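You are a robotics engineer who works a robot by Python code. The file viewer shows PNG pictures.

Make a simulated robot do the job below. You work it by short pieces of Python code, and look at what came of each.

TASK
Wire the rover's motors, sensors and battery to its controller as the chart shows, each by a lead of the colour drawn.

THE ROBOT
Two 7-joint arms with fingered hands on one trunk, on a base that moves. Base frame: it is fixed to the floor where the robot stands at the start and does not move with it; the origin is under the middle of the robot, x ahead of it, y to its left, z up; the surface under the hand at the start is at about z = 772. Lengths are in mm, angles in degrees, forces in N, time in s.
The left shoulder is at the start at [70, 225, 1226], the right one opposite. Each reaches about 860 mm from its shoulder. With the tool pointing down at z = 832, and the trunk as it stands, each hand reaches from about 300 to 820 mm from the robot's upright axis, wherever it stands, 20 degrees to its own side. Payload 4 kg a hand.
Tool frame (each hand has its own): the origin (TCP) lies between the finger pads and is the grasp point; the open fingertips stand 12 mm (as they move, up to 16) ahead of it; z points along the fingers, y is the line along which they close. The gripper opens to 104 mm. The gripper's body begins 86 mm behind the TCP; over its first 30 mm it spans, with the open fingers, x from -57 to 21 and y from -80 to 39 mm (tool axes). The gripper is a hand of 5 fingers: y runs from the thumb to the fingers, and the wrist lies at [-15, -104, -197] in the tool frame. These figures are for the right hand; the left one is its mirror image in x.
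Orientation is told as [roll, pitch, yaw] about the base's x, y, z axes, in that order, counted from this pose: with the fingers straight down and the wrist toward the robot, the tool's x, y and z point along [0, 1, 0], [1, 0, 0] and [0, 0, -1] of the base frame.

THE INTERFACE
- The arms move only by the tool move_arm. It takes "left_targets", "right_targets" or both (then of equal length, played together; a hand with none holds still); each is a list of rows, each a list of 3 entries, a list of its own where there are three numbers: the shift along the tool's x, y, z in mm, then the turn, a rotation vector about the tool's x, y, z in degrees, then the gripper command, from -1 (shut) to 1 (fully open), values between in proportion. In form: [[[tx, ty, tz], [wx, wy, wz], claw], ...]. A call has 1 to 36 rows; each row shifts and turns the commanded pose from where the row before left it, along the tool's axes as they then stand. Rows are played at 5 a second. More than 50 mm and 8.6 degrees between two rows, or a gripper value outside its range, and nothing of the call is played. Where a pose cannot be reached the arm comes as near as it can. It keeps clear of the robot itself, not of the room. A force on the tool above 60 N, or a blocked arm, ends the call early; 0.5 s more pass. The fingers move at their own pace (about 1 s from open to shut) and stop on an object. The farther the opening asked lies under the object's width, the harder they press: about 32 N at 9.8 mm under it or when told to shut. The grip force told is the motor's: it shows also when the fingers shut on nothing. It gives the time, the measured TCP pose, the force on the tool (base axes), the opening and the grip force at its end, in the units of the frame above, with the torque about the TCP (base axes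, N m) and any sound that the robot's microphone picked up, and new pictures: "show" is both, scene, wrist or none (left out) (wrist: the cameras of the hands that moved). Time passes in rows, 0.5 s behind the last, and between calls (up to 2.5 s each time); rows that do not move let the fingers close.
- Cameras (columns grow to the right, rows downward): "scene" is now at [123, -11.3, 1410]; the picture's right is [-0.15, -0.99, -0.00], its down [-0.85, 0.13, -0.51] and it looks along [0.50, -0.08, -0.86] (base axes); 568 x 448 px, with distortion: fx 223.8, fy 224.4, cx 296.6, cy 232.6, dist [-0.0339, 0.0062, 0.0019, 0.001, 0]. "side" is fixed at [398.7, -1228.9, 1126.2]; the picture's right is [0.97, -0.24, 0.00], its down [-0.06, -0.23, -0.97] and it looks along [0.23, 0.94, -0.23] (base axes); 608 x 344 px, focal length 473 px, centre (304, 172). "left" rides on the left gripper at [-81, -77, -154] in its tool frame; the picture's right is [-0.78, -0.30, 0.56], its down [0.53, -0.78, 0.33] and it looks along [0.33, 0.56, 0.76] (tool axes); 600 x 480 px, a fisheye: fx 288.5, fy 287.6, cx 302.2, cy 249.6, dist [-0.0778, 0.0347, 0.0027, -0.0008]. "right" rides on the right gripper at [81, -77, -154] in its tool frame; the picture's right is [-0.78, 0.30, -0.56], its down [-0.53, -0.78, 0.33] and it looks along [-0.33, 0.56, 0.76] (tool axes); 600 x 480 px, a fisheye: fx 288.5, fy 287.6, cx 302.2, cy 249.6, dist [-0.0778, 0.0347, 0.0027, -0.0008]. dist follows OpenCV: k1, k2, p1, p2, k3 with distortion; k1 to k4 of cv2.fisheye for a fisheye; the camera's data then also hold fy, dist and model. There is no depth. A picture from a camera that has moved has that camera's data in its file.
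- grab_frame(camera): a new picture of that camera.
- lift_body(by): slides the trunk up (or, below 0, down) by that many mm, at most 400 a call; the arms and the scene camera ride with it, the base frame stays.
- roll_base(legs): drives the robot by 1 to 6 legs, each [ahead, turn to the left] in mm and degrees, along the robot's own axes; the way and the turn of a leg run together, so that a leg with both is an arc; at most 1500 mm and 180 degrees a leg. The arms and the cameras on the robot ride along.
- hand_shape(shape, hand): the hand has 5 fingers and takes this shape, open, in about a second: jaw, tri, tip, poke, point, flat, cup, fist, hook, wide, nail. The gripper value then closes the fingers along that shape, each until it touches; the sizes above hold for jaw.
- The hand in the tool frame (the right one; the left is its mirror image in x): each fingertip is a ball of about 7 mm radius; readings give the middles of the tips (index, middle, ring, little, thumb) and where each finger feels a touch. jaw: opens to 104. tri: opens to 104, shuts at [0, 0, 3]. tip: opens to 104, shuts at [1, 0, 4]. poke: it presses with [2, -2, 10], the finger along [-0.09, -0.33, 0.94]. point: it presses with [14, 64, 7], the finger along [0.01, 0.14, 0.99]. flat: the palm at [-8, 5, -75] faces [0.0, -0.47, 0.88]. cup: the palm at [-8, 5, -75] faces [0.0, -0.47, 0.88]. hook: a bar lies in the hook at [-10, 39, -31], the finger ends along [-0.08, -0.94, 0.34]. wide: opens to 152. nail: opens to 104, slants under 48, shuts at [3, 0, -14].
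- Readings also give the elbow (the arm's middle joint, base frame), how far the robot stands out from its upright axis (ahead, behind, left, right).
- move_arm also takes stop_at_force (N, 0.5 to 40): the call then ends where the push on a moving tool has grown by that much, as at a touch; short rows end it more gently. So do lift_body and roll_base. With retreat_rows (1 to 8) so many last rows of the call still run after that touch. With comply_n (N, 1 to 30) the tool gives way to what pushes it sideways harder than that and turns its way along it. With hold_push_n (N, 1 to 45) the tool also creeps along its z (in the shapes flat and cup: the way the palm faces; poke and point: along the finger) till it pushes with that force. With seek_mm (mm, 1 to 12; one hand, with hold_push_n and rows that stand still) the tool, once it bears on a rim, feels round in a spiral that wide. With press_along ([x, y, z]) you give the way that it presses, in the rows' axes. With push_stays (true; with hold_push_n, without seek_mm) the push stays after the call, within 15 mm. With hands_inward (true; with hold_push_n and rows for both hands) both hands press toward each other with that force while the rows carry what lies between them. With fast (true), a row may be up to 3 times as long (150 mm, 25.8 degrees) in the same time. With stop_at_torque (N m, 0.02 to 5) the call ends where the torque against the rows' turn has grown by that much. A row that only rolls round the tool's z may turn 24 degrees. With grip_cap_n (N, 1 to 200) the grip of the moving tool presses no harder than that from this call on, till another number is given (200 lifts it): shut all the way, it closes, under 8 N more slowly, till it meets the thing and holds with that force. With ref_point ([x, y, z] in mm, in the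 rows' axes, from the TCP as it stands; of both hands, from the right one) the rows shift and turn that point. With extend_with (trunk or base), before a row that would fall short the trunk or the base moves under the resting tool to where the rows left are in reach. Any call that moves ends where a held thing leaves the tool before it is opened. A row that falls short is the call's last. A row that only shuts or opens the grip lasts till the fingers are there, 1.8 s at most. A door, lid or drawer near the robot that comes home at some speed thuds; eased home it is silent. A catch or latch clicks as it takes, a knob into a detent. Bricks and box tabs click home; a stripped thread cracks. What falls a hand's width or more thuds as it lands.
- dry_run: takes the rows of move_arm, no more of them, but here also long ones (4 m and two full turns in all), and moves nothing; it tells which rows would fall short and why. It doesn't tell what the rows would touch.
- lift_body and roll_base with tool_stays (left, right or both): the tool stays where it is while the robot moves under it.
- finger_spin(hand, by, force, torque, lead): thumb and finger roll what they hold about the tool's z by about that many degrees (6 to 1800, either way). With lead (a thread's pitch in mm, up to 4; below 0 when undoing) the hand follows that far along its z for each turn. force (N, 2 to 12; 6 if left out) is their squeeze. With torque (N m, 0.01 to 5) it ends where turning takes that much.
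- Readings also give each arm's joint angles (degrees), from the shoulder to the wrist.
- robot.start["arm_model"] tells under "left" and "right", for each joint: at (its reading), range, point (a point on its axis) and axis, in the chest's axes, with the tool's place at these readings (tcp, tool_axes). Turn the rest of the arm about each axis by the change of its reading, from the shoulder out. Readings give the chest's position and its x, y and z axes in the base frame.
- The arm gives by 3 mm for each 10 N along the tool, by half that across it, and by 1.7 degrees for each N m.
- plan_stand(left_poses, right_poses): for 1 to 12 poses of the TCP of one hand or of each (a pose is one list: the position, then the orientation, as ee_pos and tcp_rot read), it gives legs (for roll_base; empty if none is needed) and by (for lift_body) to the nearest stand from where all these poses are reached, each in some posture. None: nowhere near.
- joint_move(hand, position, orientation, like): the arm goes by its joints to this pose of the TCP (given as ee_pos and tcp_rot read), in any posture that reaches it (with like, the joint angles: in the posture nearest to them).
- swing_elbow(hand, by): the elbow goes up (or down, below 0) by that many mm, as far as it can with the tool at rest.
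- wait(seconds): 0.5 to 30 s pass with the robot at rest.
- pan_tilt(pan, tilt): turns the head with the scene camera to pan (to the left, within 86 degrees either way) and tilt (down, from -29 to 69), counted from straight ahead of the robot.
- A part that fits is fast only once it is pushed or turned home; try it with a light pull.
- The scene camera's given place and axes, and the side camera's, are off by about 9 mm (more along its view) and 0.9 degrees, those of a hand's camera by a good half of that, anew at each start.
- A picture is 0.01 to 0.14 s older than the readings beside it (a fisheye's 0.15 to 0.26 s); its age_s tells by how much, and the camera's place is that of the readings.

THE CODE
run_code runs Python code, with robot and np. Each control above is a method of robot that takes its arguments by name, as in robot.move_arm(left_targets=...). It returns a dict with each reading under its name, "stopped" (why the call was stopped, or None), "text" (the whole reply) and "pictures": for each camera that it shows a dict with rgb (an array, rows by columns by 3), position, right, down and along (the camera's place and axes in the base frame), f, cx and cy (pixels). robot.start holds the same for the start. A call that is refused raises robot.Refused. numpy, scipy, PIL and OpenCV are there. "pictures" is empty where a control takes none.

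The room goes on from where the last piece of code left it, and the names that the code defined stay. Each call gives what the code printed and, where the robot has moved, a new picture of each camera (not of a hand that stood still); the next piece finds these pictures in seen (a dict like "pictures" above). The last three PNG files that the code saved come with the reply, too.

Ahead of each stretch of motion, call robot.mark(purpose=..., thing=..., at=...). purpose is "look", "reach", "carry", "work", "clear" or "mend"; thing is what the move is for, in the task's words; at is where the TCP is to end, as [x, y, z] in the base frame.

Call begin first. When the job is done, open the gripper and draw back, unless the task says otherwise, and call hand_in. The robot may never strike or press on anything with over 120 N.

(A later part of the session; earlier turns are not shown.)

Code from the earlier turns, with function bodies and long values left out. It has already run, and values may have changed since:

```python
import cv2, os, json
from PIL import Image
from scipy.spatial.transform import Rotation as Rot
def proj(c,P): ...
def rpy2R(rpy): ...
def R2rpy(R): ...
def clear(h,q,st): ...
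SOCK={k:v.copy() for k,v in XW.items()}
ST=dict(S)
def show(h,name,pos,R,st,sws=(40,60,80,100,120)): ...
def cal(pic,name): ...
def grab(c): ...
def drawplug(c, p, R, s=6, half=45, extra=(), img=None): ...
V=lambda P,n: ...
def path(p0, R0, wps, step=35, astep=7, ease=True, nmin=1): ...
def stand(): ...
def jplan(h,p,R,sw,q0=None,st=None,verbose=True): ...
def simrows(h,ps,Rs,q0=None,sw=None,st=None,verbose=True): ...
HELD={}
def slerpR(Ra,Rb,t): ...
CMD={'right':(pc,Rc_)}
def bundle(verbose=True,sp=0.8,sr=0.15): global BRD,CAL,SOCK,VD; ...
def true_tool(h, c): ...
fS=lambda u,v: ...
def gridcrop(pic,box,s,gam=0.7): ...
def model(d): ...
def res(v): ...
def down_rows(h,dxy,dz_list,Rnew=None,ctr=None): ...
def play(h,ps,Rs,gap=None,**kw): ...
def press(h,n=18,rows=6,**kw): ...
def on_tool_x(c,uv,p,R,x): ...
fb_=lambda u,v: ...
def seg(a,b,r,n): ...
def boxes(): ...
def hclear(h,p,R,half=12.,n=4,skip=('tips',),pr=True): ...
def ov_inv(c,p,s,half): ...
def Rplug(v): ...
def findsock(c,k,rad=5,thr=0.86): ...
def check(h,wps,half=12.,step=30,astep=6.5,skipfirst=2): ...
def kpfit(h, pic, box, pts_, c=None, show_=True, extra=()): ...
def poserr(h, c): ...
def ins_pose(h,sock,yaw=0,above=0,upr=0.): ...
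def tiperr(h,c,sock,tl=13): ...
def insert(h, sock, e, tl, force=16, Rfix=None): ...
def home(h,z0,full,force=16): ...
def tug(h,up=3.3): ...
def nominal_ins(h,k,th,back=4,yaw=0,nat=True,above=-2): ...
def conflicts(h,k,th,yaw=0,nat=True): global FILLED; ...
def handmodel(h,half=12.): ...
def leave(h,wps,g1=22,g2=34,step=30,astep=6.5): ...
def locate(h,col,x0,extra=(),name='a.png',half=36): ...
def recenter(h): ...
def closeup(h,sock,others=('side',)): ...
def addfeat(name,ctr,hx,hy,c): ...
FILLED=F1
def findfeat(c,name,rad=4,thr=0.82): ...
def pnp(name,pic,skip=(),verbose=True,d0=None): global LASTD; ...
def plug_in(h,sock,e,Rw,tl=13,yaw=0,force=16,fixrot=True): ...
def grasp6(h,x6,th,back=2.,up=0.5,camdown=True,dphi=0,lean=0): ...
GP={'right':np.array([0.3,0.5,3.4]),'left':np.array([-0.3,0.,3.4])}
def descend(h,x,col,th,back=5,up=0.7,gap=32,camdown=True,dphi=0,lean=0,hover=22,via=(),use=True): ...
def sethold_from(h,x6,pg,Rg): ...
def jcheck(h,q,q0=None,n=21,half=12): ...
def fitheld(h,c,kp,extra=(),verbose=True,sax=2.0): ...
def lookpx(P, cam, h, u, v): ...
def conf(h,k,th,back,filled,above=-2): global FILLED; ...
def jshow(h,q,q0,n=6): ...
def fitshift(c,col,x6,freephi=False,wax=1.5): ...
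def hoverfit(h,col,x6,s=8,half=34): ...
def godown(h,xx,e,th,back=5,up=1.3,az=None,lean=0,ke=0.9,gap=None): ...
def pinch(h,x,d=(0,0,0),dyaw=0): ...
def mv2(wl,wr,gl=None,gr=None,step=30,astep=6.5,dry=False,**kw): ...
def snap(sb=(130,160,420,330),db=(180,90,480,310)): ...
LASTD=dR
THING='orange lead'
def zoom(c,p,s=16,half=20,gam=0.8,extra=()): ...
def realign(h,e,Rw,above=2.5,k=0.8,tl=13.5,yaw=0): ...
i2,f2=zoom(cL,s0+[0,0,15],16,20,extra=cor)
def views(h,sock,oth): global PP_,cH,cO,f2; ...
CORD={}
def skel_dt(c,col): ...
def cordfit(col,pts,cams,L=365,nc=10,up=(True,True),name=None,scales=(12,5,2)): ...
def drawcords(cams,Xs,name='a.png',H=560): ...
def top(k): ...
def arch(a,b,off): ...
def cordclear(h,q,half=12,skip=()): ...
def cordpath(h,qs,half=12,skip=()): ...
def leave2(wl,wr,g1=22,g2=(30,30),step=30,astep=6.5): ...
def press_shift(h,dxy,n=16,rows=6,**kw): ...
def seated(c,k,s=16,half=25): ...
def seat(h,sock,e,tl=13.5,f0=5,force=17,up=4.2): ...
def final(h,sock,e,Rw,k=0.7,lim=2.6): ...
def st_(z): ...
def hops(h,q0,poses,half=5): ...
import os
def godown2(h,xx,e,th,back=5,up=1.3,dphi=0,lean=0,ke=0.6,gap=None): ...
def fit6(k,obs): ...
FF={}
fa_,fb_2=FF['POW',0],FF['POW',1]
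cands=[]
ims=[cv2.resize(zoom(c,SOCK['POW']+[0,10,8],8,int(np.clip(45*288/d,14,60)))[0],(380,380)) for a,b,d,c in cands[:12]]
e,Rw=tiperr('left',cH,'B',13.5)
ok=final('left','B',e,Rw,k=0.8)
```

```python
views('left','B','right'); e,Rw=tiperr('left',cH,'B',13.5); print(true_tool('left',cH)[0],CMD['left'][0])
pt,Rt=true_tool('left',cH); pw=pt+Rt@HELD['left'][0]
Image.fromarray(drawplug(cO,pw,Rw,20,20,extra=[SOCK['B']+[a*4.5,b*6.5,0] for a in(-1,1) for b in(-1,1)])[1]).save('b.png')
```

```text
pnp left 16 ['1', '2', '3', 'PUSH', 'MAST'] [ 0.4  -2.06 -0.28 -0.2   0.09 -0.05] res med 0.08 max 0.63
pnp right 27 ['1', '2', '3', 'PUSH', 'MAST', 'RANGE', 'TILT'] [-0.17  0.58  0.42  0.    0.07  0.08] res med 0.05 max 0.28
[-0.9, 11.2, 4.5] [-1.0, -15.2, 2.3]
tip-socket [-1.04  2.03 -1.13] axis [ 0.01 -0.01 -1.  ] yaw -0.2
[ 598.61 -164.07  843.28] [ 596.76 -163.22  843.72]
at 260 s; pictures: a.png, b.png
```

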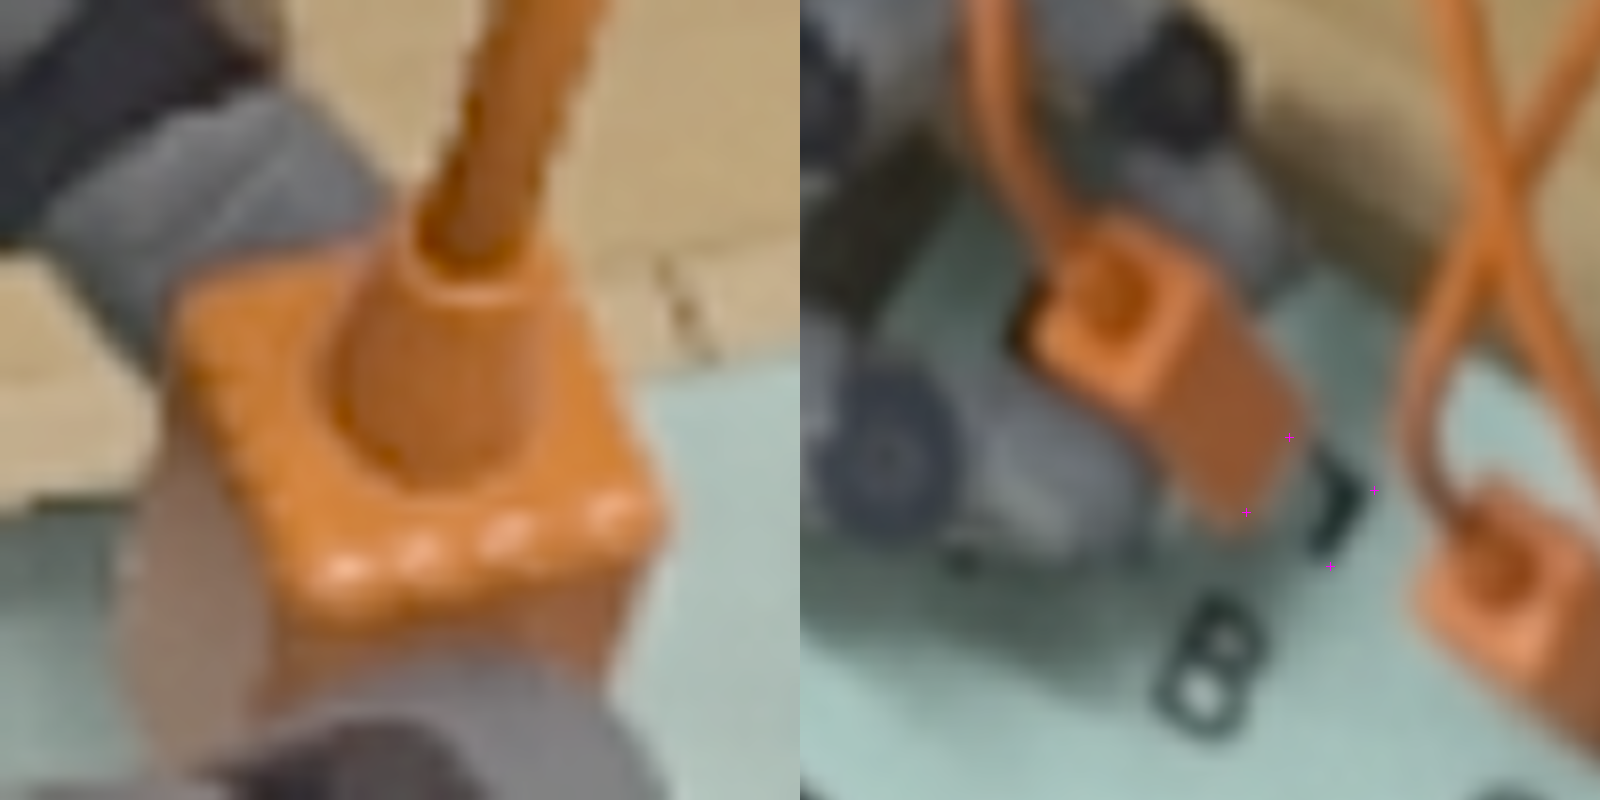

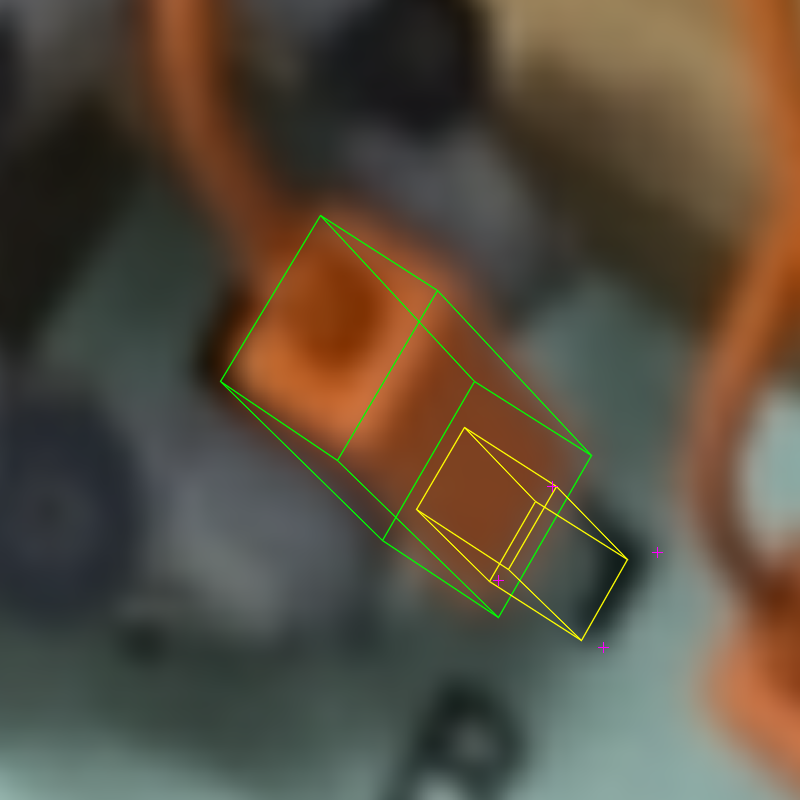

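```python
for i in range(2):
    kpfit('left',PP_['left'],(280,268),[(170,290),(555,228),(678,535),(300,628),(440,380),(465,255),(110,615)],c=cH,extra=[(cO,f2(348,418),(-13.5,-7.5,7.3),.5),(cO,f2(430,278),(-13.5,7.5,7.3),.5),(cO,f2(222,345),(-13.5,-7.5,-7.3),.6),(cO,f2(517,420),(13.5,7.5,7.3),.5),(cO,f2(430,550),(13.5,-7.5,7.3),.5)])
e,Rw=tiperr('left',cH,'B',13.5)
```

```text
held change [-0.1   0.31  0.38 -0.07  1.99 -3.05] res [ 1.9 -0.1 -0.9  0.  -0.7  0.3  0.4 -1.8 -1.3  3.5  0.8 -0.1  0.5  2.8 -2.5 -1.1 -2.3 -0.1  1.  -0.1  0.4 -0.3  1.6 -0.8]
held [ 1.44 -3.45  4.62] [ 0.71 -0.09  0.7 ] [0.06 1.   0.07]
held change [ 0.06  0.04  0.01 -0.    0.05 -0.02] res [ 1.9 -0.1 -0.9  0.  -0.8  0.3  0.4 -1.8 -1.3  3.5  0.9 -0.1  0.4  2.8 -2.5 -1.1 -2.3 -0.1  1.  -0.1  0.4 -0.3  1.7 -0.8]
held [ 1.47 -3.42  4.67] [ 0.71 -0.09  0.69] [0.06 1.   0.07]
tip-socket [-2.15  2.61 -1.05] axis [-0.04  0.02 -1.  ] yaw -0.1
at 260 s; pictures: k.png
```

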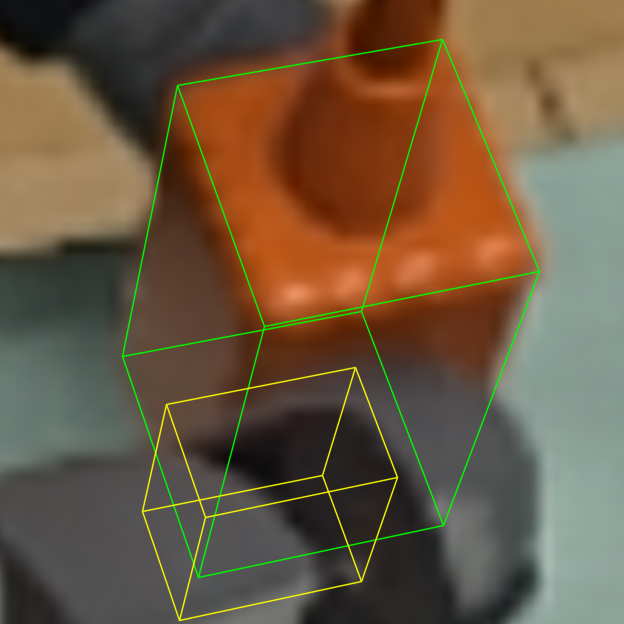

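```python
def final(h,sock,e,Rw,k=0.7,lim=2.0,above=3.0):
    robot.mark(purpose='work',thing=THING,at=(CMD[h][0]-[0,0,e[2]+13.5]).tolist())
    t0=np.array(ST[h+'_fingertips'])[[0,4]]; r=realign(h,e,Rw,above=above,k=k); t1=np.array(r[h+'_fingertips'])[[0,4]]; print('   tips moved',(t1-t0).tolist())
    grab(h); grab(h); c=pnp(h,grab(h),d0=LASTD); e,Rw=tiperr(h,c,sock,13.5); globals()['EE']=(e,Rw)
    if np.hypot(*e[:2])>lim or np.abs(t1-t0).max()>2.2: print('look again'); return False
    return seat(h,sock,e*[.7,.7,1])
ok=final('left','B',e*[.85,1,1],Rw,k=0.4,above=1.5); print(ok,FILLED)
```

```text
t 260.9 stop: None | pos [ 600.  -166.1  845.1] rpy [-44.6  -4.1   0.4] F [0.5, -0.5, 0.3] gap 13.2 12.3
   q [-20.3, 19.4, -8.0, 109.3, 54.2, -37.2, 7.7] sw 22 clear 59/206 chest z 1309.3
    left_touch : [[-1.1, 6.5, 3.3], None, None, None, [-0.7, -9.3, 3.1]]
    left joints allow a turn about the tool's z of : [190.0, -50.0]
   tips moved [[0.0, 0.0, 0.0], [0.0, 0.0, 0.0]]
pnp left 17 ['1', '2', '3', 'PUSH', 'MAST'] [-0.83 -1.36 -0.43 -0.36  0.13 -0.04] res med 0.09 max 0.68
tip-socket [-0.38  1.03  1.24] axis [-0.03  0.02 -1.  ] yaw -0.1
t 262.9 stop: stopped in row 8 (left hand): the force on the tool changed by as much as was asked; the commanded pose now lies on the row's line, as far along as the tool got | pos [ 599.7 -165.   835.8] rpy [-44.6  -3.9   0.3] F [-1.4, 0.6, 0.3] gap 13.1 11.9
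   q [-19.8, 19.6, -8.7, 107.5, 55.5, -36.0, 6.3] sw 22 clear 60/205 chest z 1309.3
    left_touch : [[-0.6, 6.2, 3.4], None, None, None, [0.0, -9.9, 2.5]]
    left joints allow a turn about the tool's z of : [10.0, -50.0]
    stopped in row 8 (left hand) : the force on the tool changed by as much as was asked; the commanded pose now lies on the row's line, as far along as the tool got
   tip in 8.0 of 13.5
t 264.6 stop: None | pos [ 599.2 -166.5  828.7] rpy [-44.9  -4.4   0.5] F [-4.4, 2.6, 15.2] gap 10.4 32.5
   q [-19.5, 20.0, -9.5, 105.5, 57.6, -33.9, 4.2] sw 23 clear 62/205 chest z 1308.7
    left_mean force : [-2.87, 1.26, 10.81]
    left_touch : [[-2.1, 6.6, 2.7], None, None, None, [-1.2, -8.8, 1.9]]
    right_mean force : [-0.05, -0.04, -0.05]
    left joints allow a turn about the tool's z of : [10.0, -50.0]
    heard : snap
   sank 7.1 cmd [ 598.88 -166.17  822.68]
   total 16.3 of 14.7
t 265.4 stop: None | pos [ 598.5 -166.3  829.8] rpy [-44.6  -3.8   0.5] F [-1.8, 0.8, -3.9] gap 9.9 31.8
   q [-19.8, 19.6, -9.2, 106.6, 55.8, -35.1, 5.7] sw 22 clear 59/206 chest z 1309.8
    left_touch : [[-0.6, 7.3, 3.2], None, None, None, [0.2, -9.4, 2.6]]
    left joints allow a turn about the tool's z of : [10.0, -50.0]
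True {'C', 'POW', 'BAT', 'STEER', 'D', 'B', '4', 'DRIVE', 'TOUCH'}
at 265 s; pictures: scene, left, side
```

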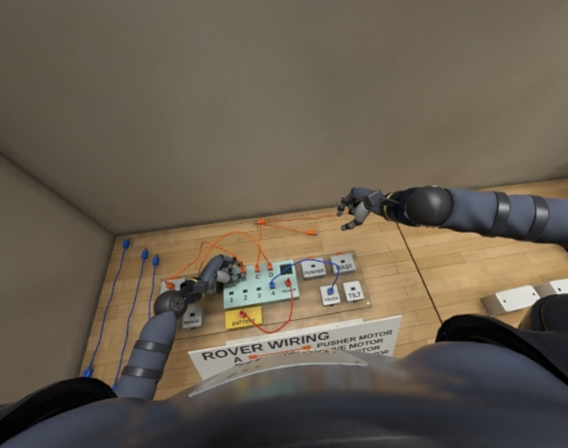

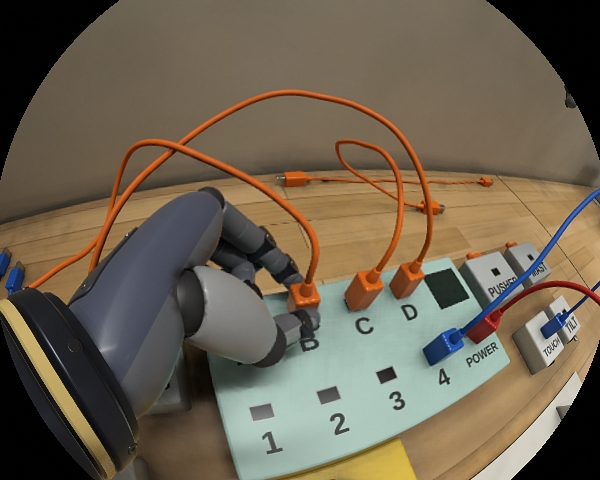

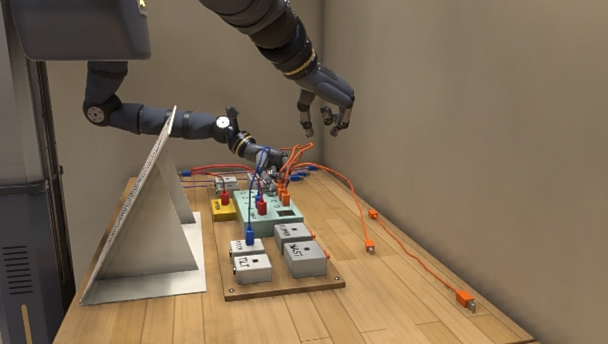

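```python
p0,R0=CMD['left']; print(p0)
wps=[(np.array([599,-140,850.]),R0),(np.array([545,-118,862.]),R0),(np.array([490,-60,880.]),rpy2R([-35,0,0]))]
o=check('left',wps,12); cordpath('left',[a[0] for a in o],12,skip=('L3','D'))
for a in o[::2]: print(a[0].round(),round(a[2]),np.round(a[3]))
```

```text
[ 598.88 -166.17  832.93]
n 7 ok True end [-46.  32.   9. 127.  59. -37.   8.] sw 35 clear min [ 44. 140.] end [ 51. 140.] maxstep 6.0 min|j6| 34.0
every row is in reach
hand min (('little', 'STEERrelief'), np.float64(15.95957850797162)) row 2 of 7
other arm 351
  cords: C 48(tips@0), POW 64(tips@3), 4 102(tips@0)
[-20.  21.  -7. 108.  57. -37.   7.] 23 [ 70. 205.]
[-29.  26.  -3. 115.  62. -35.   6.] 27 [ 70. 177.]
[-39.  29.   3. 123.  60. -36.   7.] 31 [ 44. 157.]
[-46.  32.   9. 127.  59. -37.   8.] 35 [ 51. 140.]
at 265 s; pictures: scene, side
```

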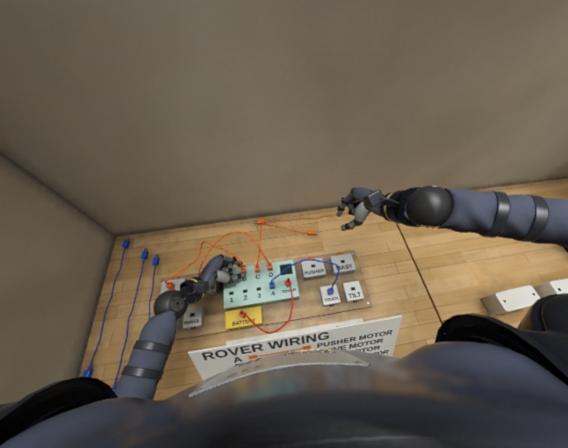

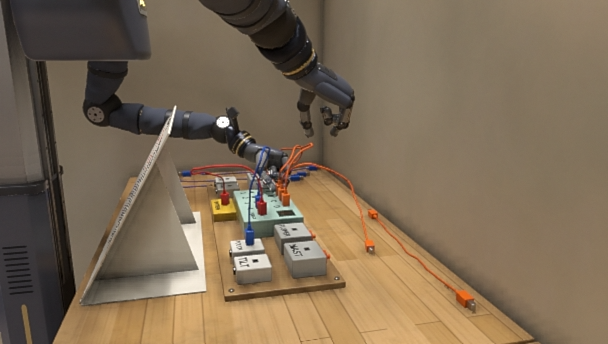

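```python
wps=[(np.array([599,-143,852.]),R0),(np.array([548,-120,866.]),R0),(np.array([497,-70,884.]),rpy2R([-35,0,0]))]
robot.mark(purpose='clear',thing=THING,at=wps[-1][0].tolist())
r=leave('left',wps,22,24,step=20)
P=snap()
```

```text
t 269.6 stop: None | pos [499.9 -71.6 881.8] rpy [-34.9  -0.9  -0.5] F [1.1, -0.2, -0.2] gap 23.7 0.1
   q [-44.0, 31.0, 7.3, 127.2, 56.7, -38.6, 9.1] sw 33 clear 46/148 chest z 1309.4
    left joints allow a turn about the tool's z of : [210.0, -90.0]
at 270 s; pictures: scene, left, side, a.png, b.png, c.png
```

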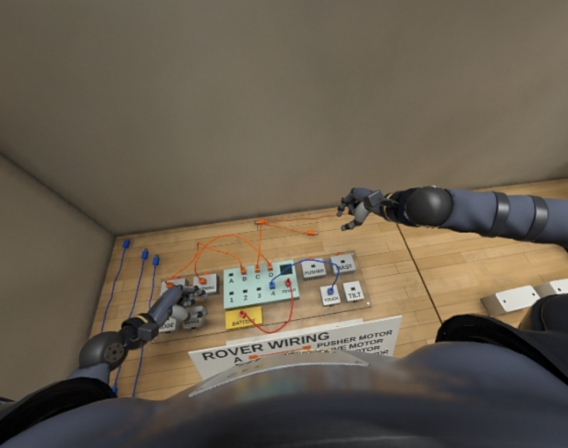

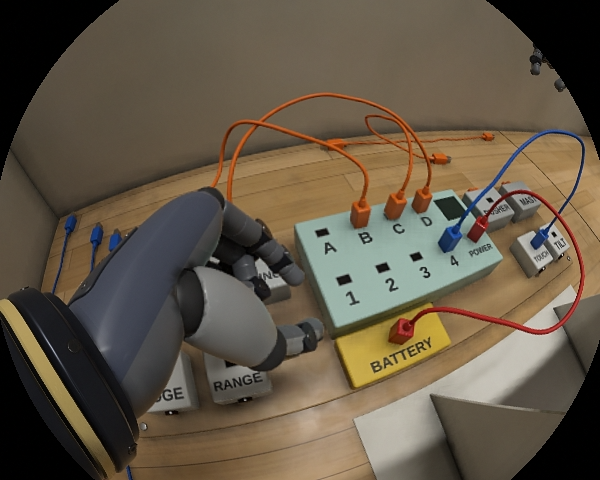

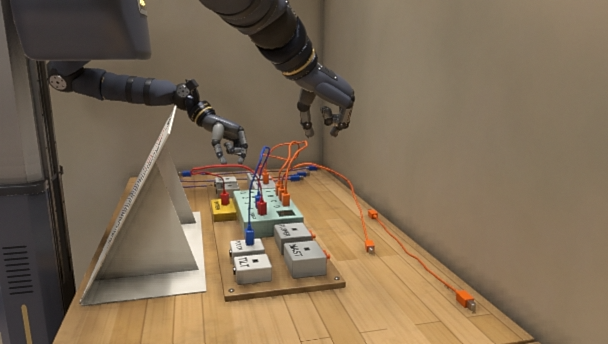

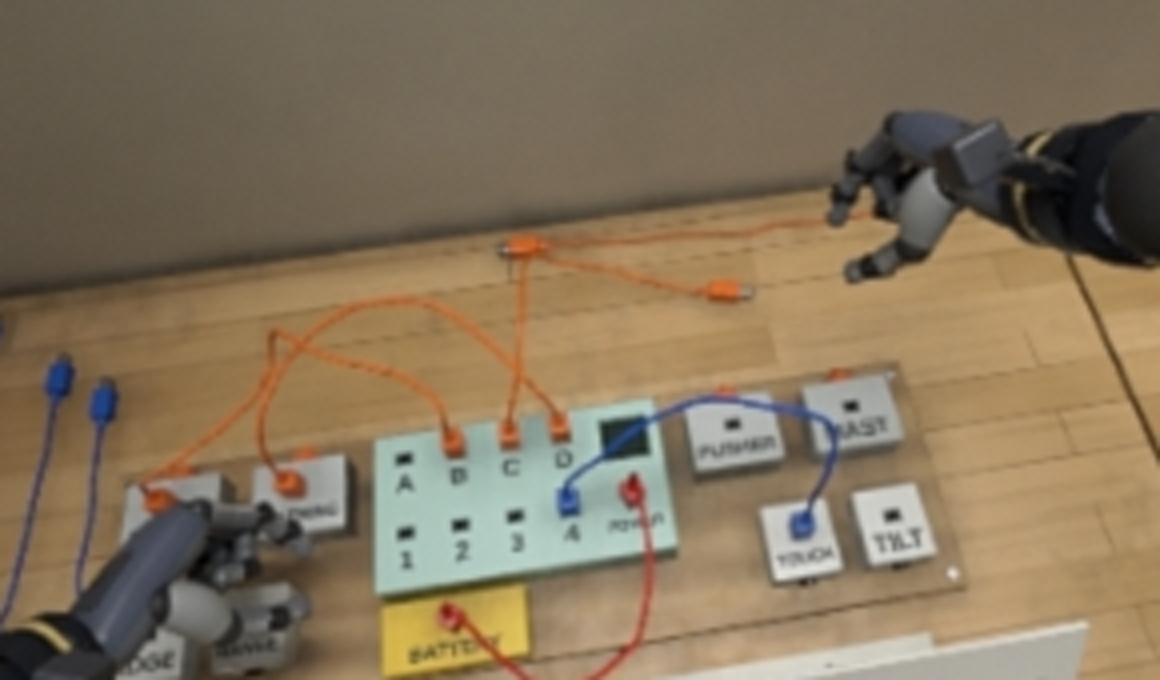

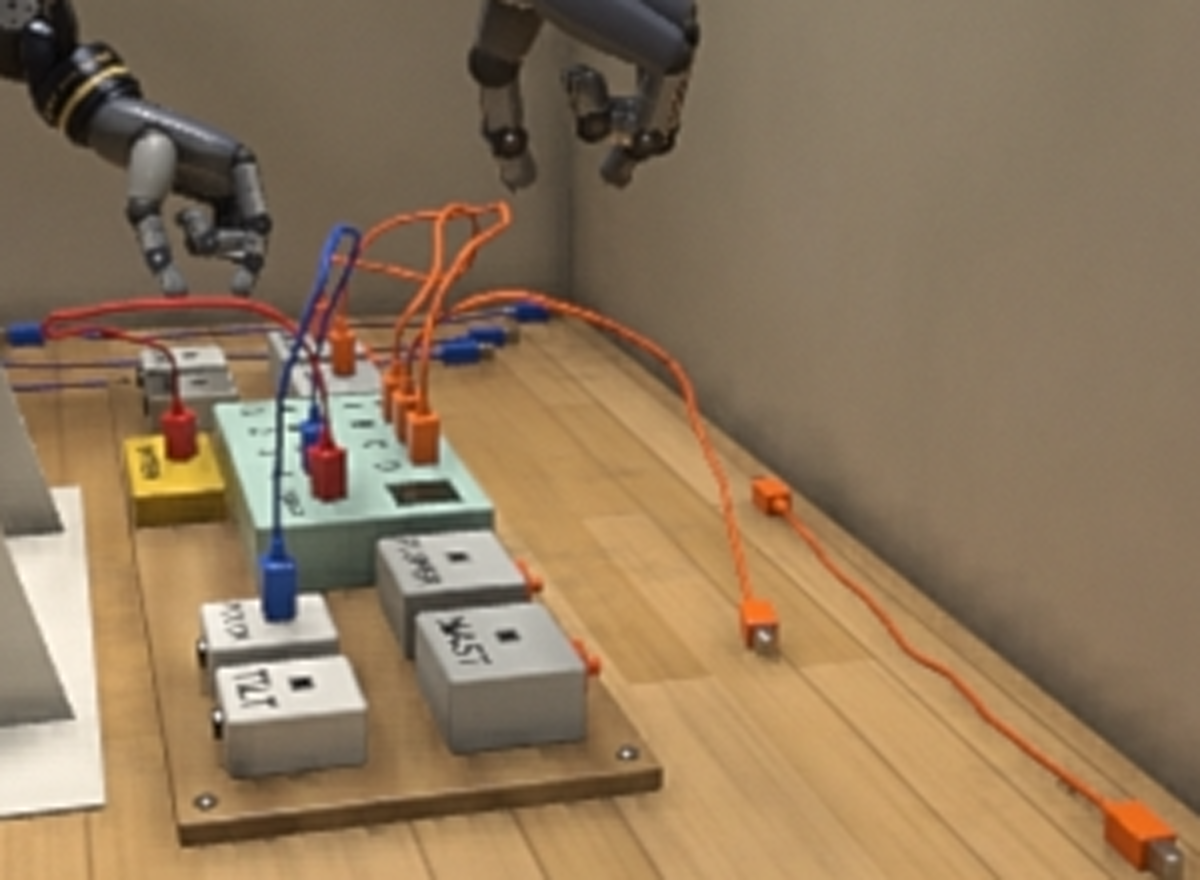

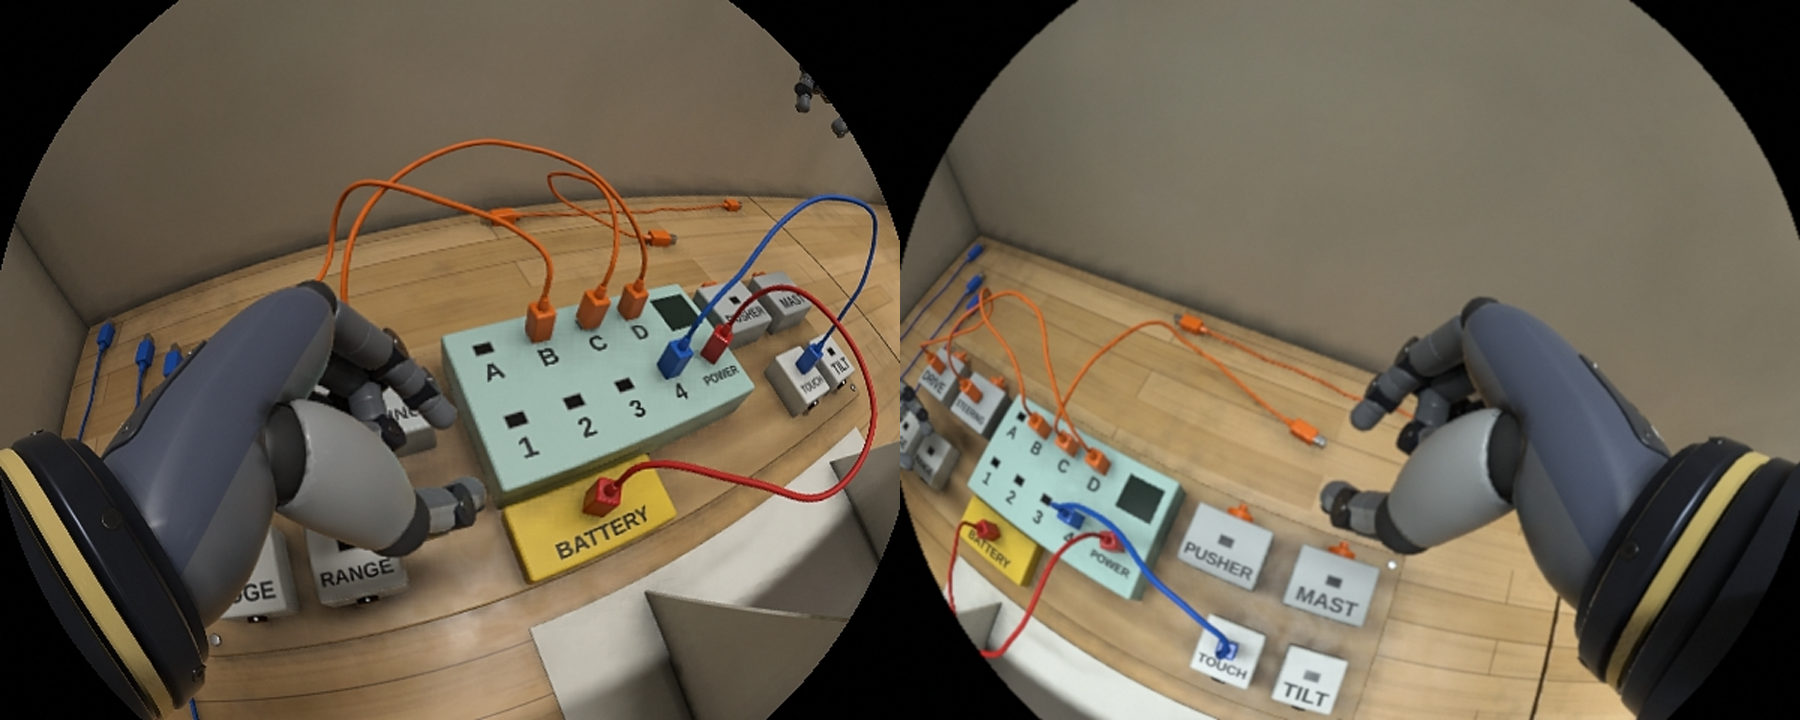

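```python
cL=pnp('left',P['left']); cR=pnp('right',P['right']); cS=pnp('scene',P['scene']); cD=V(P,'side'); cams=[cL,cR,cS,cD]
CORD.pop('L3',None)
cordfit('orange',[top('D'),(600,-250,890),(635,-205,940),(665,-150,955),(650,-80,945),(605,-45,900),top('STEER')],cams,name='D')
cordfit('orange',[top('B'),(600,-165,885),(630,-110,925),(660,-50,935),(650,-30,900),(600,20,890),(586,58,875),top('DRIVE')],cams,name='B')
drawcords(cams,[CORD['B'],CORD['D'],CORD['C'],CORD['4']])
```

```text
pnp left 21 ['A', '1', '2', '3', 'PUSH', 'TILT'] [-1.44  0.24 -0.19 -0.24  0.44 -0.1 ] res med 0.07 max 0.34
pnp right 29 ['A', '1', '2', '3', 'PUSH', 'MAST', 'RANGE', 'TILT'] [ 0.29  0.9  -0.06 -0.01  0.04  0.09] res med 0.06 max 0.22
pnp scene 7 ['A', '1', '2', '3', 'PUSH', 'MAST', 'TILT'] [-0.06 -0.03 -0.14 -0.01  0.01  0.02] res med 0.02 max 0.05
len 396 [[596, -252, 850], [593, -244, 876], [613, -230, 906], [646, -199, 927], [667, -149, 935], [664, -94, 922], [654, -76, 917], [650, -89, 927], [636, -66, 917], [607, -44, 887]]
len 389 [[596, -168, 850], [609, -166, 882], [625, -131, 909], [644, -85, 920], [667, -68, 901], [669, -78, 908], [652, -80, 921], [629, -57, 911], [612, -24, 889], [596, 25, 870]]
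at 270 s; pictures: a.png
```

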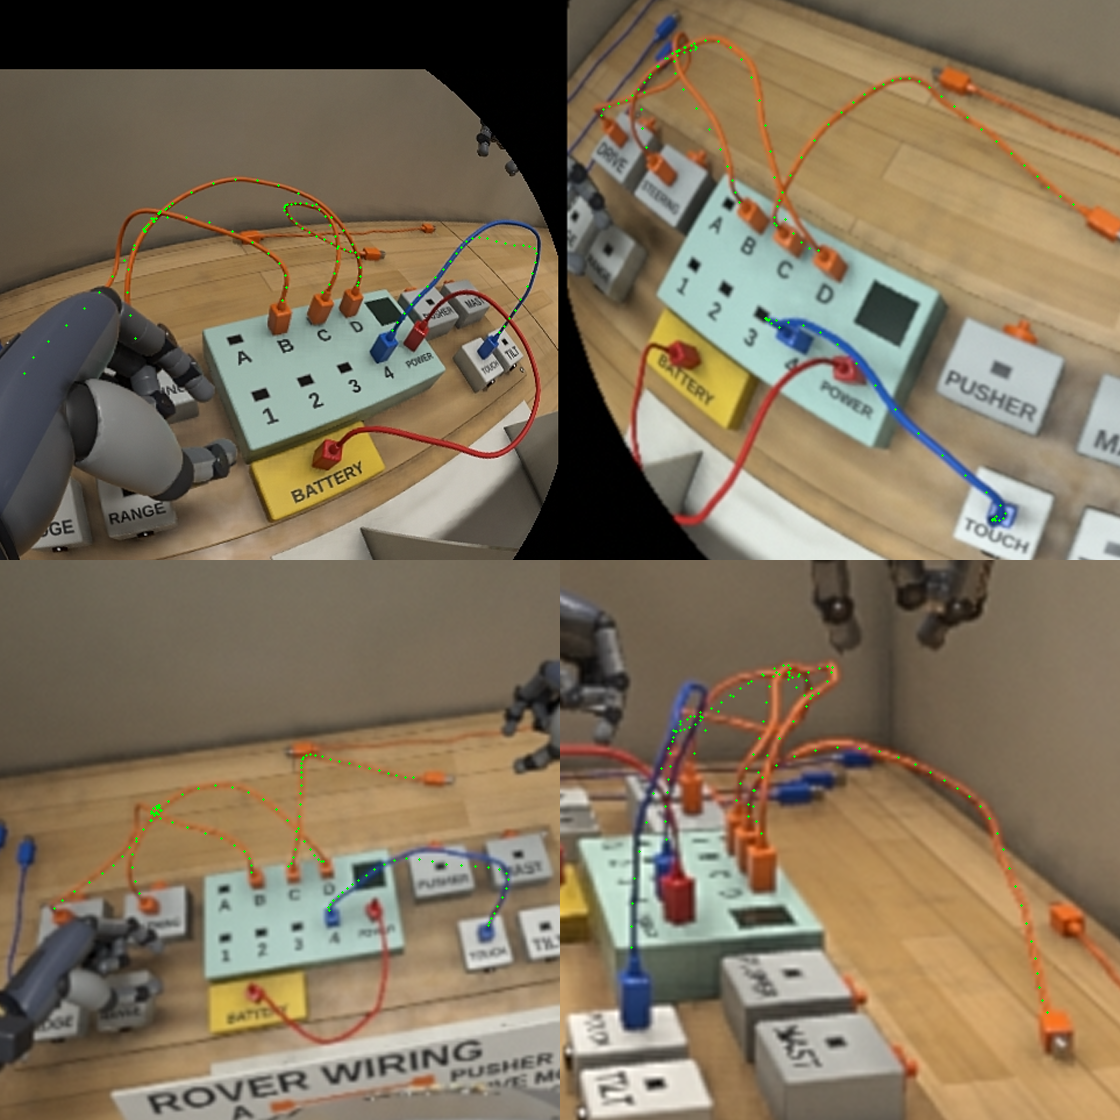

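```python
cordfit('orange',[top('D'),(600,-250,890),(635,-205,925),(665,-150,935),(650,-80,925),(605,-45,890),top('STEER')],cams,name='D',L=335)
cordfit('orange',[top('B'),(609,-166,882),(625,-131,909),(646,-75,925),(668,-50,905),(640,-20,875),(590,50,875),top('DRIVE')],cams,name='B',L=335)
cordfit('blue',[top('4'),(538,-262,890),(535,-310,945),(515,-380,950),(497,-425,890),top('TOUCH')],cams,name='4',L=335)
drawcords(cams,[CORD['B'],CORD['D'],CORD['C'],CORD['4']])
def handcord(h,p,R,half=9):
    nm,C,r=handmodel(h,half); W=C@R.T+p; o=[]
    for k,X in CORD.items():
        D=np.linalg.norm(W[:,None]-X[None],axis=2)-r[:,None]-2; i=np.unravel_index(D.argmin(),D.shape)
        if D.min()<12: o.append('%s %.0f(%s,%d)'%(k,D.min(),nm[i[0]],i[1]))
    return ' '.join(o)
gp=SOCK['C']+[0,-1.8,20.5]
for h,yaw in(('right',90),('left',-90)):
    for t in(-45,-30,-15,0,10,20,35):
        R=Rot.from_rotvec([0,np.radians(t),0]).as_matrix()@rpy2R([0,0,yaw]); p=gp-R@GP[h]
        print(h,yaw,t,R[:,2].round(2),end=' '); hclear(h,p,R,9,n=5); print('      ',handcord(h,p,R)); show(h,'',p,R,stand(),(20,40,60,80,100))
```

```text
len 367 [[596, -252, 850], [593, -246, 872], [606, -235, 899], [634, -213, 921], [660, -175, 934], [669, -131, 933], [663, -96, 925], [647, -73, 917], [623, -54, 910], [599, -43, 883]]
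len 371 [[596, -168, 850], [607, -169, 878], [622, -140, 902], [640, -98, 918], [661, -70, 921], [675, -51, 902], [661, -44, 891], [628, -41, 899], [607, -16, 885], [594, 29, 869]]
len 375 [[536, -252, 850], [536, -263, 886], [536, -283, 920], [540, -309, 948], [545, -343, 960], [536, -382, 971], [522, -417, 969], [510, -436, 945], [499, -431, 908], [494, -426, 868]]
right 90 -45 [ 0.71  0.   -0.71] thumb/Cplug -3, index/Cplug -3, thumb/Crelief 2, index/Crelief 4, middle/Crelief 10
       C 6(ring,5) 4 -7(flange,14) POW -5(flange,16) D 10(little,11) B 11(middle,2)
r  20:-49/260 40:-49/260 60:-33/260 80:8/260 100:51/260 [ 12.  20. -68. 105.  -8. -40. -26.]
right 90 -30 [ 0.5   0.   -0.87] thumb/Cplug -3, index/Cplug -2, thumb/Crelief 2, index/Crelief 3, middle/Crelief 7
       C -2(ring,6) 4 -9(flange,14) POW -1(cam,26) D 4(little,12) B 6(middle,3)
r  20:-49/236 40:-49/236 60:-13/236 80:36/236 100:74/236 [ 17.  19. -64. 104.  16. -49. -33.]
right 90 -15 [ 0.26  0.   -0.97] thumb/Cplug -3, index/Cplug -1, thumb/Crelief 2, index/Crelief 2, middle/Crelief 7
       C -3(middle,3) D -1(little,14) B 2(middle,3)
r  20:-50/212 40:-45/212 60:7/212 80:64/212 100:83/212 [ 23.  17. -61.  99.  36. -57. -36.]
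right 90 0 [ 0.  0. -1.] thumb/Cplug -3, index/Cplug -1, thumb/Crelief 2, index/Crelief 2, middle/Crelief 7
       C 2(middle,3) D -10(palm,19) B 4(middle,5)
r  20:-49/188 40:-49/188 60:13/188 80:73/188 100:112/188 [ 29.  14. -60.  90.  53. -63. -38.]
right 90 10 [-0.17  0.   -0.98] thumb/Cplug -3, index/Cplug -1, thumb/Crelief 2, index/Crelief 2, middle/Crelief 9
       C 3(thumb,8) D -10(palm,19) B 7(middle,5)
r  20:-53/154 40:-32/154 60:21/154 80:78/154 100:127/154 [ 32.  12. -59.  82.  64. -68. -40.]
right 90 20 [-0.34  0.   -0.94] thumb/Cplug -3, index/Cplug -1, thumb/Crelief 2, index/Crelief 2, middle/Crelief 12
       C -3(thumb,10) D -5(palm,19) B 8(index,5)
r  20:-38/121 40:-8/121 60:33/121 80:82/121 100:127/121 [ 36.   9. -59.  73.  74. -72. -42.]
right 90 35 [-0.57  0.   -0.82] thumb/Cplug -3, index/Cplug -2, thumb/Crelief 2, index/Crelief 3, thumb/Dplug 11
       C -9(thumb,13) D -5(palm,19)
r  20:8/77 40:27/77 60:55/77 80:88/77 100:121/77 [ 41.   3. -59.  54.  86. -79. -47.]
left -90 -45 [ 0.71  0.   -0.71] thumb/Cplug -7, thumb/Crelief -2, index/Cplug 1, index/Crelief 7, middle/Drelief 9
       C 4(ring,5) 4 11(index,4) D -1(ring,8)
l  20:-14/252 40:11/178 60:29/124 80:41/97 100:44/101 [  1.  40. -53. 115.   6. -28. -38.]
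left -90 -30 [ 0.5   0.   -0.87] thumb/Cplug -7, thumb/Crelief -2, index/Cplug 2, index/Crelief 7, middle/Drelief 7
       C -5(ring,6) D -6(ring,10)
l  20:-4/236 40:29/182 60:55/126 80:68/98 100:68/100 [  8.  39. -51. 114.  31. -41. -46.]
left -90 -15 [ 0.26  0.   -0.97] thumb/Cplug -7, thumb/Crelief -2, index/Cplug 2, index/Crelief 6, middle/Drelief 7
       C -7(middle,4) D -7(ring,12)
l  20:9/212 40:52/190 60:83/135 80:83/106 100:83/107 [ 16.  37. -51. 109.  50. -52. -48.]
left -90 0 [ 0.  0. -1.] thumb/Cplug -7, thumb/Crelief -2, index/Cplug 3, index/Crelief 6, middle/Drelief 8
       C -3(ring,11) D -6(index,9) B 8(thumb,6)
l  20:21/188 40:72/188 60:112/150 80:112/122 100:112/122 [ 23.  34. -52. 101.  66. -62. -48.]
left -90 10 [-0.17  0.   -0.98] thumb/Cplug -7, thumb/Crelief -2, index/Cplug 3, index/Crelief 6, middle/Crelief 9
       C -5(ring,12) D -10(palm,18) B 4(thumb,6)
l  20:26/154 40:79/154 60:126/154 80:141/137 100:141/136 [ 28.  32. -53.  93.  75. -68. -49.]
left -90 20 [-0.34  0.   -0.94] thumb/Cplug -7, thumb/Crelief -2, index/Cplug 2, index/Crelief 6, index/Dplug 10
       C -11(palm,17) D -12(palm,23) B 5(thumb,7)
l  20:17/121 40:72/121 60:119/121 80:158/121 100:173/121 [ 32.  29. -54.  84.  83. -74. -50.]
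left -90 35 [-0.57  0.   -0.82] thumb/Cplug -7, thumb/Crelief -2, index/Cplug 2, index/Crelief 7, index/Dplug 10
       C -10(palm,16) D -13(palm,23)
l  20:18/77 40:66/77 60:108/77 80:143/77 100:170/77 [ 37.  23. -56.  67.  93. -83. -51.]
at 270 s; pictures: a.png
```

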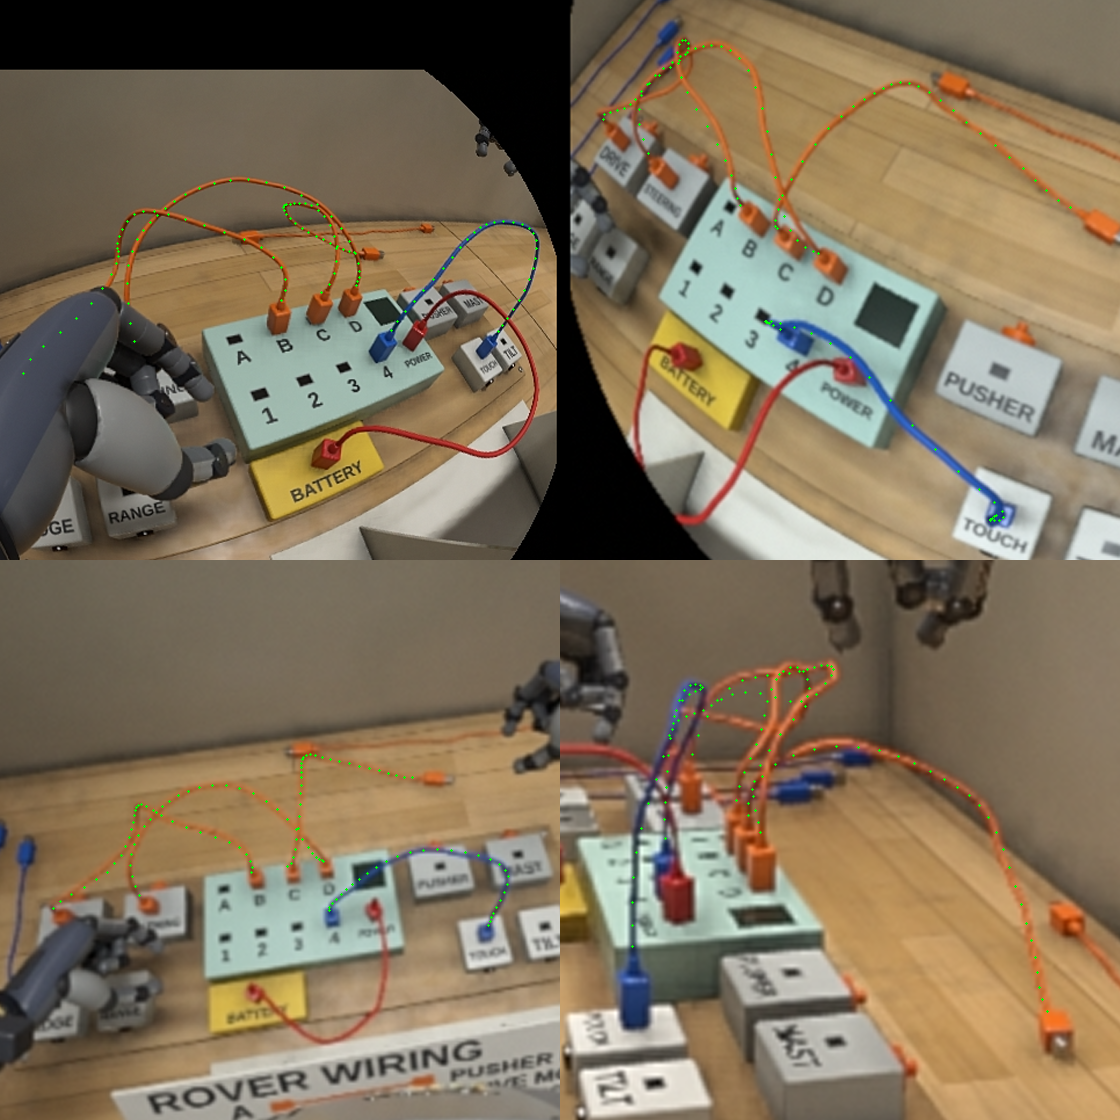

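```python
h='left'; RC=Rot.from_rotvec([0,np.radians(-38),0]).as_matrix()@rpy2R([0,0,-90]); gp=SOCK['C']+[-0.4,-2.6,20.0]; pC=gp-RC@GP[h]; print(GP,pC,R2rpy(RC))
hclear(h,pC,RC,11.5,n=8); print(handcord(h,pC,RC,11.5)); pre=pC-RC[:,2]*32; print(pre); hclear(h,pre,RC,11.5); print(handcord(h,pre,RC,11.5))
show(h,'pre',pre,RC,stand(),(40,60,70,80,100)); show(h,'C',pC,RC,stand(),(40,60,70,80,100))
qs=hops(h,np.array(ST['left_joint angles']),[(pre,RC,75)],half=11.5)
jshow(h,qs[0],np.array(ST['left_joint angles']))
```

```text
{'right': array([0.3, 0.5, 3.4]), 'left': array([-0.3,  0. ,  3.4])} [ 594.04 -212.94  835.7 ] [ 38.   0. -90.]
thumb/Cplug -6, thumb/Crelief -0, index/Cplug 5, index/Dplug 6, middle/Drelief 7, middle/Crelief 9, index/Crelief 10, index/Drelief 12
C -1(ring,5) D -3(ring,8)
[ 574.34 -212.94  860.92]
thumb/Crelief 18, thumb/Cplug 22, index/Crelief 26, index/Drelief 26

l pre 40:4/172 60:24/116 70:32/98 80:38/88 100:44/91 [ 11.  46. -63. 122.   9. -36. -25.]
l C 40:17/179 60:38/125 70:47/107 80:53/97 100:53/100 [ 13.  44. -64. 115.  11. -32. -27.]
[ 17.  48. -70. 122.   5. -36. -18.] clear [ 5. 92.] tcp [[497, -71, 881], [522, -132, 876], [539, -178, 874], [551, -208, 871], [562, -219, 866], [574, -213, 861]]
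hand min ('tips', 'Crelief') 11 at 1.0 other arm 244
  cords: C 13(tips@10), 4 17(index@10), D 18(ring@10), B 30(thumb@10)
  tcp [497. -71. 881.] cam [ 410.  -47. 1066.] wrist [ 392.   55. 1032.]
  tcp [ 522. -132.  876.] cam [ 412. -105. 1048.] wrist [ 429.    2. 1028.]
  tcp [ 539. -178.  874.] cam [ 405. -144. 1027.] wrist [ 452.  -46. 1030.]
  tcp [ 551. -208.  871.] cam [ 397. -162.  999.] wrist [ 463.  -82. 1033.]
  tcp [ 562. -219.  866.] cam [ 394. -156.  968.] wrist [ 466. -103. 1031.]
  tcp [ 574. -213.  861.] cam [ 403. -128.  938.] wrist [ 465. -109. 1025.]
at 270 s; pictures: none, as the robot has not moved
```

```python
q0=np.array(ST['left_joint angles'])
for t in(-32,-27,-22):
  for sw in(60,80):
    RC=Rot.from_rotvec([0,np.radians(t),0]).as_matrix()@rpy2R([0,0,-90]); pC=gp-RC@GP[h]; pre=pC-RC[:,2]*32
    q=jplan(h,pre,RC,sw,verbose=False)[0]; print(t,sw,q.round(),[int(clear(h,q0+(q-q0)*s,stand())[0]) for s in np.linspace(0,1,11)])
  o=simrows(h,*path(*CMD[h],[(np.array([545,-150,890.]),slerpR(CMD[h][1],RC,.55)),(pre,RC),(pC,RC)],30,6.5)); print([int(a[3][0]) for a in o],[int(a[2]) for a in o])
```

```text
-32 60 [  5.  41. -51. 121.  26. -43. -42.] [45, 26, 14, 8, 4, 4, 9, 15, 23, 33, 41]
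-32 80 [ 27.  49. -76. 121.  15. -37. -16.] [45, 30, 26, 22, 16, 11, 9, 14, 22, 32, 45]
n 19 ok True end [  2.  36. -46. 115.  30. -42. -52.] sw 54 clear min [ -4. 118.] end [ 44. 140.] maxstep 5.0 min|j6| 40.0
[44, 35, 26, 19, 12, 7, 2, -1, -3, -4, -2, 1, 5, 11, 19, 28, 32, 39, 43] [32, 33, 35, 36, 37, 38, 39, 41, 42, 43, 44, 45, 46, 47, 49, 51, 52, 54, 54]
-27 60 [  8.  40. -50. 120.  33. -47. -43.] [45, 28, 18, 13, 10, 9, 11, 18, 26, 36, 48]
-27 80 [ 29.  48. -76. 120.  26. -39. -20.] [45, 32, 29, 27, 23, 18, 15, 16, 24, 35, 48]
n 19 ok True end [  5.  36. -45. 114.  36. -46. -52.] sw 54 clear min [  3. 114.] end [ 54. 142.] maxstep 5.0 min|j6| 40.0
[44, 36, 29, 22, 17, 12, 8, 5, 3, 3, 3, 5, 9, 15, 22, 32, 43, 51, 53] [33, 34, 35, 36, 38, 39, 40, 42, 43, 44, 45, 46, 47, 48, 50, 51, 53, 54, 54]
-22 60 [ 12.  40. -50. 119.  40. -51. -43.] [45, 30, 22, 19, 17, 16, 18, 23, 30, 40, 52]
-22 80 [ 32.  48. -75. 119.  36. -40. -24.] [45, 33, 33, 33, 30, 26, 23, 23, 29, 38, 52]
n 18 ok True end [  8.  35. -45. 112.  42. -50. -52.] sw 54 clear min [ 12. 110.] end [ 64. 145.] maxstep 5.0 min|j6| 40.0
[45, 37, 31, 25, 20, 16, 14, 12, 12, 12, 13, 15, 20, 26, 35, 47, 62, 63] [33, 34, 36, 37, 39, 40, 42, 43, 44, 45, 46, 47, 48, 50, 51, 53, 54, 54]
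at 270 s; pictures: none, as the robot has not moved
```

```python
for t in(-30,-24):
  RC=Rot.from_rotvec([0,np.radians(t),0]).as_matrix()@rpy2R([0,0,-90]); pC=gp-RC@GP[h]; pre=pC-RC[:,2]*32; R0=CMD[h][1]
  for w1,w2 in(((555,-95,885,.45),(570,-165,880,.88)),((550,-85,885,.6),(570,-160,880,.97)),((560,-100,885,.3),(572,-170,880,.8))):
    wps=[(np.array(w1[:3],float),slerpR(R0,RC,w1[3])),(np.array(w2[:3],float),slerpR(R0,RC,w2[3])),(pre,RC),(pC,RC)]
    o=simrows(h,*path(*CMD[h],wps,30,6.5)); print([int(a[3][0]) for a in o],[int(a[2]) for a in o]); cordpath(h,[a[0] for a in o][:-3],11.5)
  print(handcord(h,pC,RC,11.5))
```

```text
n 19 ok True end [  2.  34. -43. 114.  33. -45. -54.] sw 52 clear min [17. 85.] end [ 45. 147.] maxstep 5.0 min|j6| 38.0
[48, 45, 42, 39, 36, 32, 28, 25, 22, 19, 17, 16, 17, 19, 23, 30, 37, 40, 44] [33, 35, 37, 39, 41, 42, 44, 46, 47, 49, 50, 50, 51, 51, 52, 51, 50, 51, 51]
  cords: B 20(tips@15), C 22(tips@15), D 26(little@6), 4 53(index@15)
n 20 ok True end [  0.  33. -41. 114.  34. -46. -56.] sw 50 clear min [26. 63.] end [ 42. 153.] maxstep 6.0 min|j6| 34.0
[47, 42, 38, 34, 30, 28, 26, 25, 26, 28, 31, 32, 31, 29, 29, 30, 32, 38, 38, 41] [33, 36, 38, 40, 43, 45, 47, 49, 51, 53, 54, 55, 55, 55, 54, 54, 52, 49, 49, 49]
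  cords: B 20(tips@16), C 27(tips@16), D 35(little@8), 4 57(index@16)
n 19 ok True end [  3.  35. -45. 114.  33. -44. -53.] sw 54 clear min [ 19. 105.] end [ 47. 142.] maxstep 5.0 min|j6| 40.0
[48, 48, 49, 48, 46, 40, 33, 27, 23, 20, 18, 18, 21, 24, 28, 34, 39, 43, 46] [32, 34, 35, 36, 38, 40, 41, 43, 44, 46, 47, 48, 49, 50, 51, 51, 52, 53, 53]
  cords: C 11(tips@15), B 18(tips@12), D 19(little@4), 4 39(index@15)
C -6(ring,6) D -6(ring,10)
n 19 ok True end [  5.  34. -43. 113.  40. -50. -54.] sw 52 clear min [23. 82.] end [ 57. 149.] maxstep 5.0 min|j6| 39.0
[49, 47, 46, 44, 42, 40, 37, 34, 31, 28, 25, 23, 22, 23, 26, 33, 45, 55, 56] [33, 35, 38, 40, 41, 43, 45, 46, 48, 49, 50, 51, 51, 51, 52, 51, 51, 52, 52]
  cords: B 19(tips@15), C 21(tips@15), D 23(little@6), 4 55(index@15)
n 20 ok True end [  4.  33. -42. 113.  40. -51. -55.] sw 50 clear min [32. 62.] end [ 54. 154.] maxstep 6.0 min|j6| 36.0
[47, 45, 42, 39, 37, 35, 34, 34, 35, 36, 38, 37, 35, 33, 31, 32, 35, 43, 52, 54] [33, 36, 39, 41, 43, 46, 48, 50, 51, 53, 54, 54, 54, 54, 54, 53, 52, 50, 50, 50]
  cords: B 19(tips@16), C 26(tips@16), D 31(little@8), 4 58(index@16)
n 19 ok True end [  6.  35. -45. 113.  40. -49. -52.] sw 54 clear min [ 25. 101.] end [ 59. 145.] maxstep 5.0 min|j6| 40.0
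[49, 50, 52, 53, 52, 47, 41, 36, 31, 28, 26, 25, 25, 28, 31, 38, 46, 57, 59] [33, 34, 35, 37, 39, 40, 42, 43, 45, 46, 47, 48, 49, 50, 51, 51, 53, 53, 53]
  cords: C 9(tips@15), D 15(ring@15), B 19(tips@12), 4 42(index@15)
C -7(ring,6) D -6(ring,10)
at 270 s; pictures: none, as the robot has not moved
```

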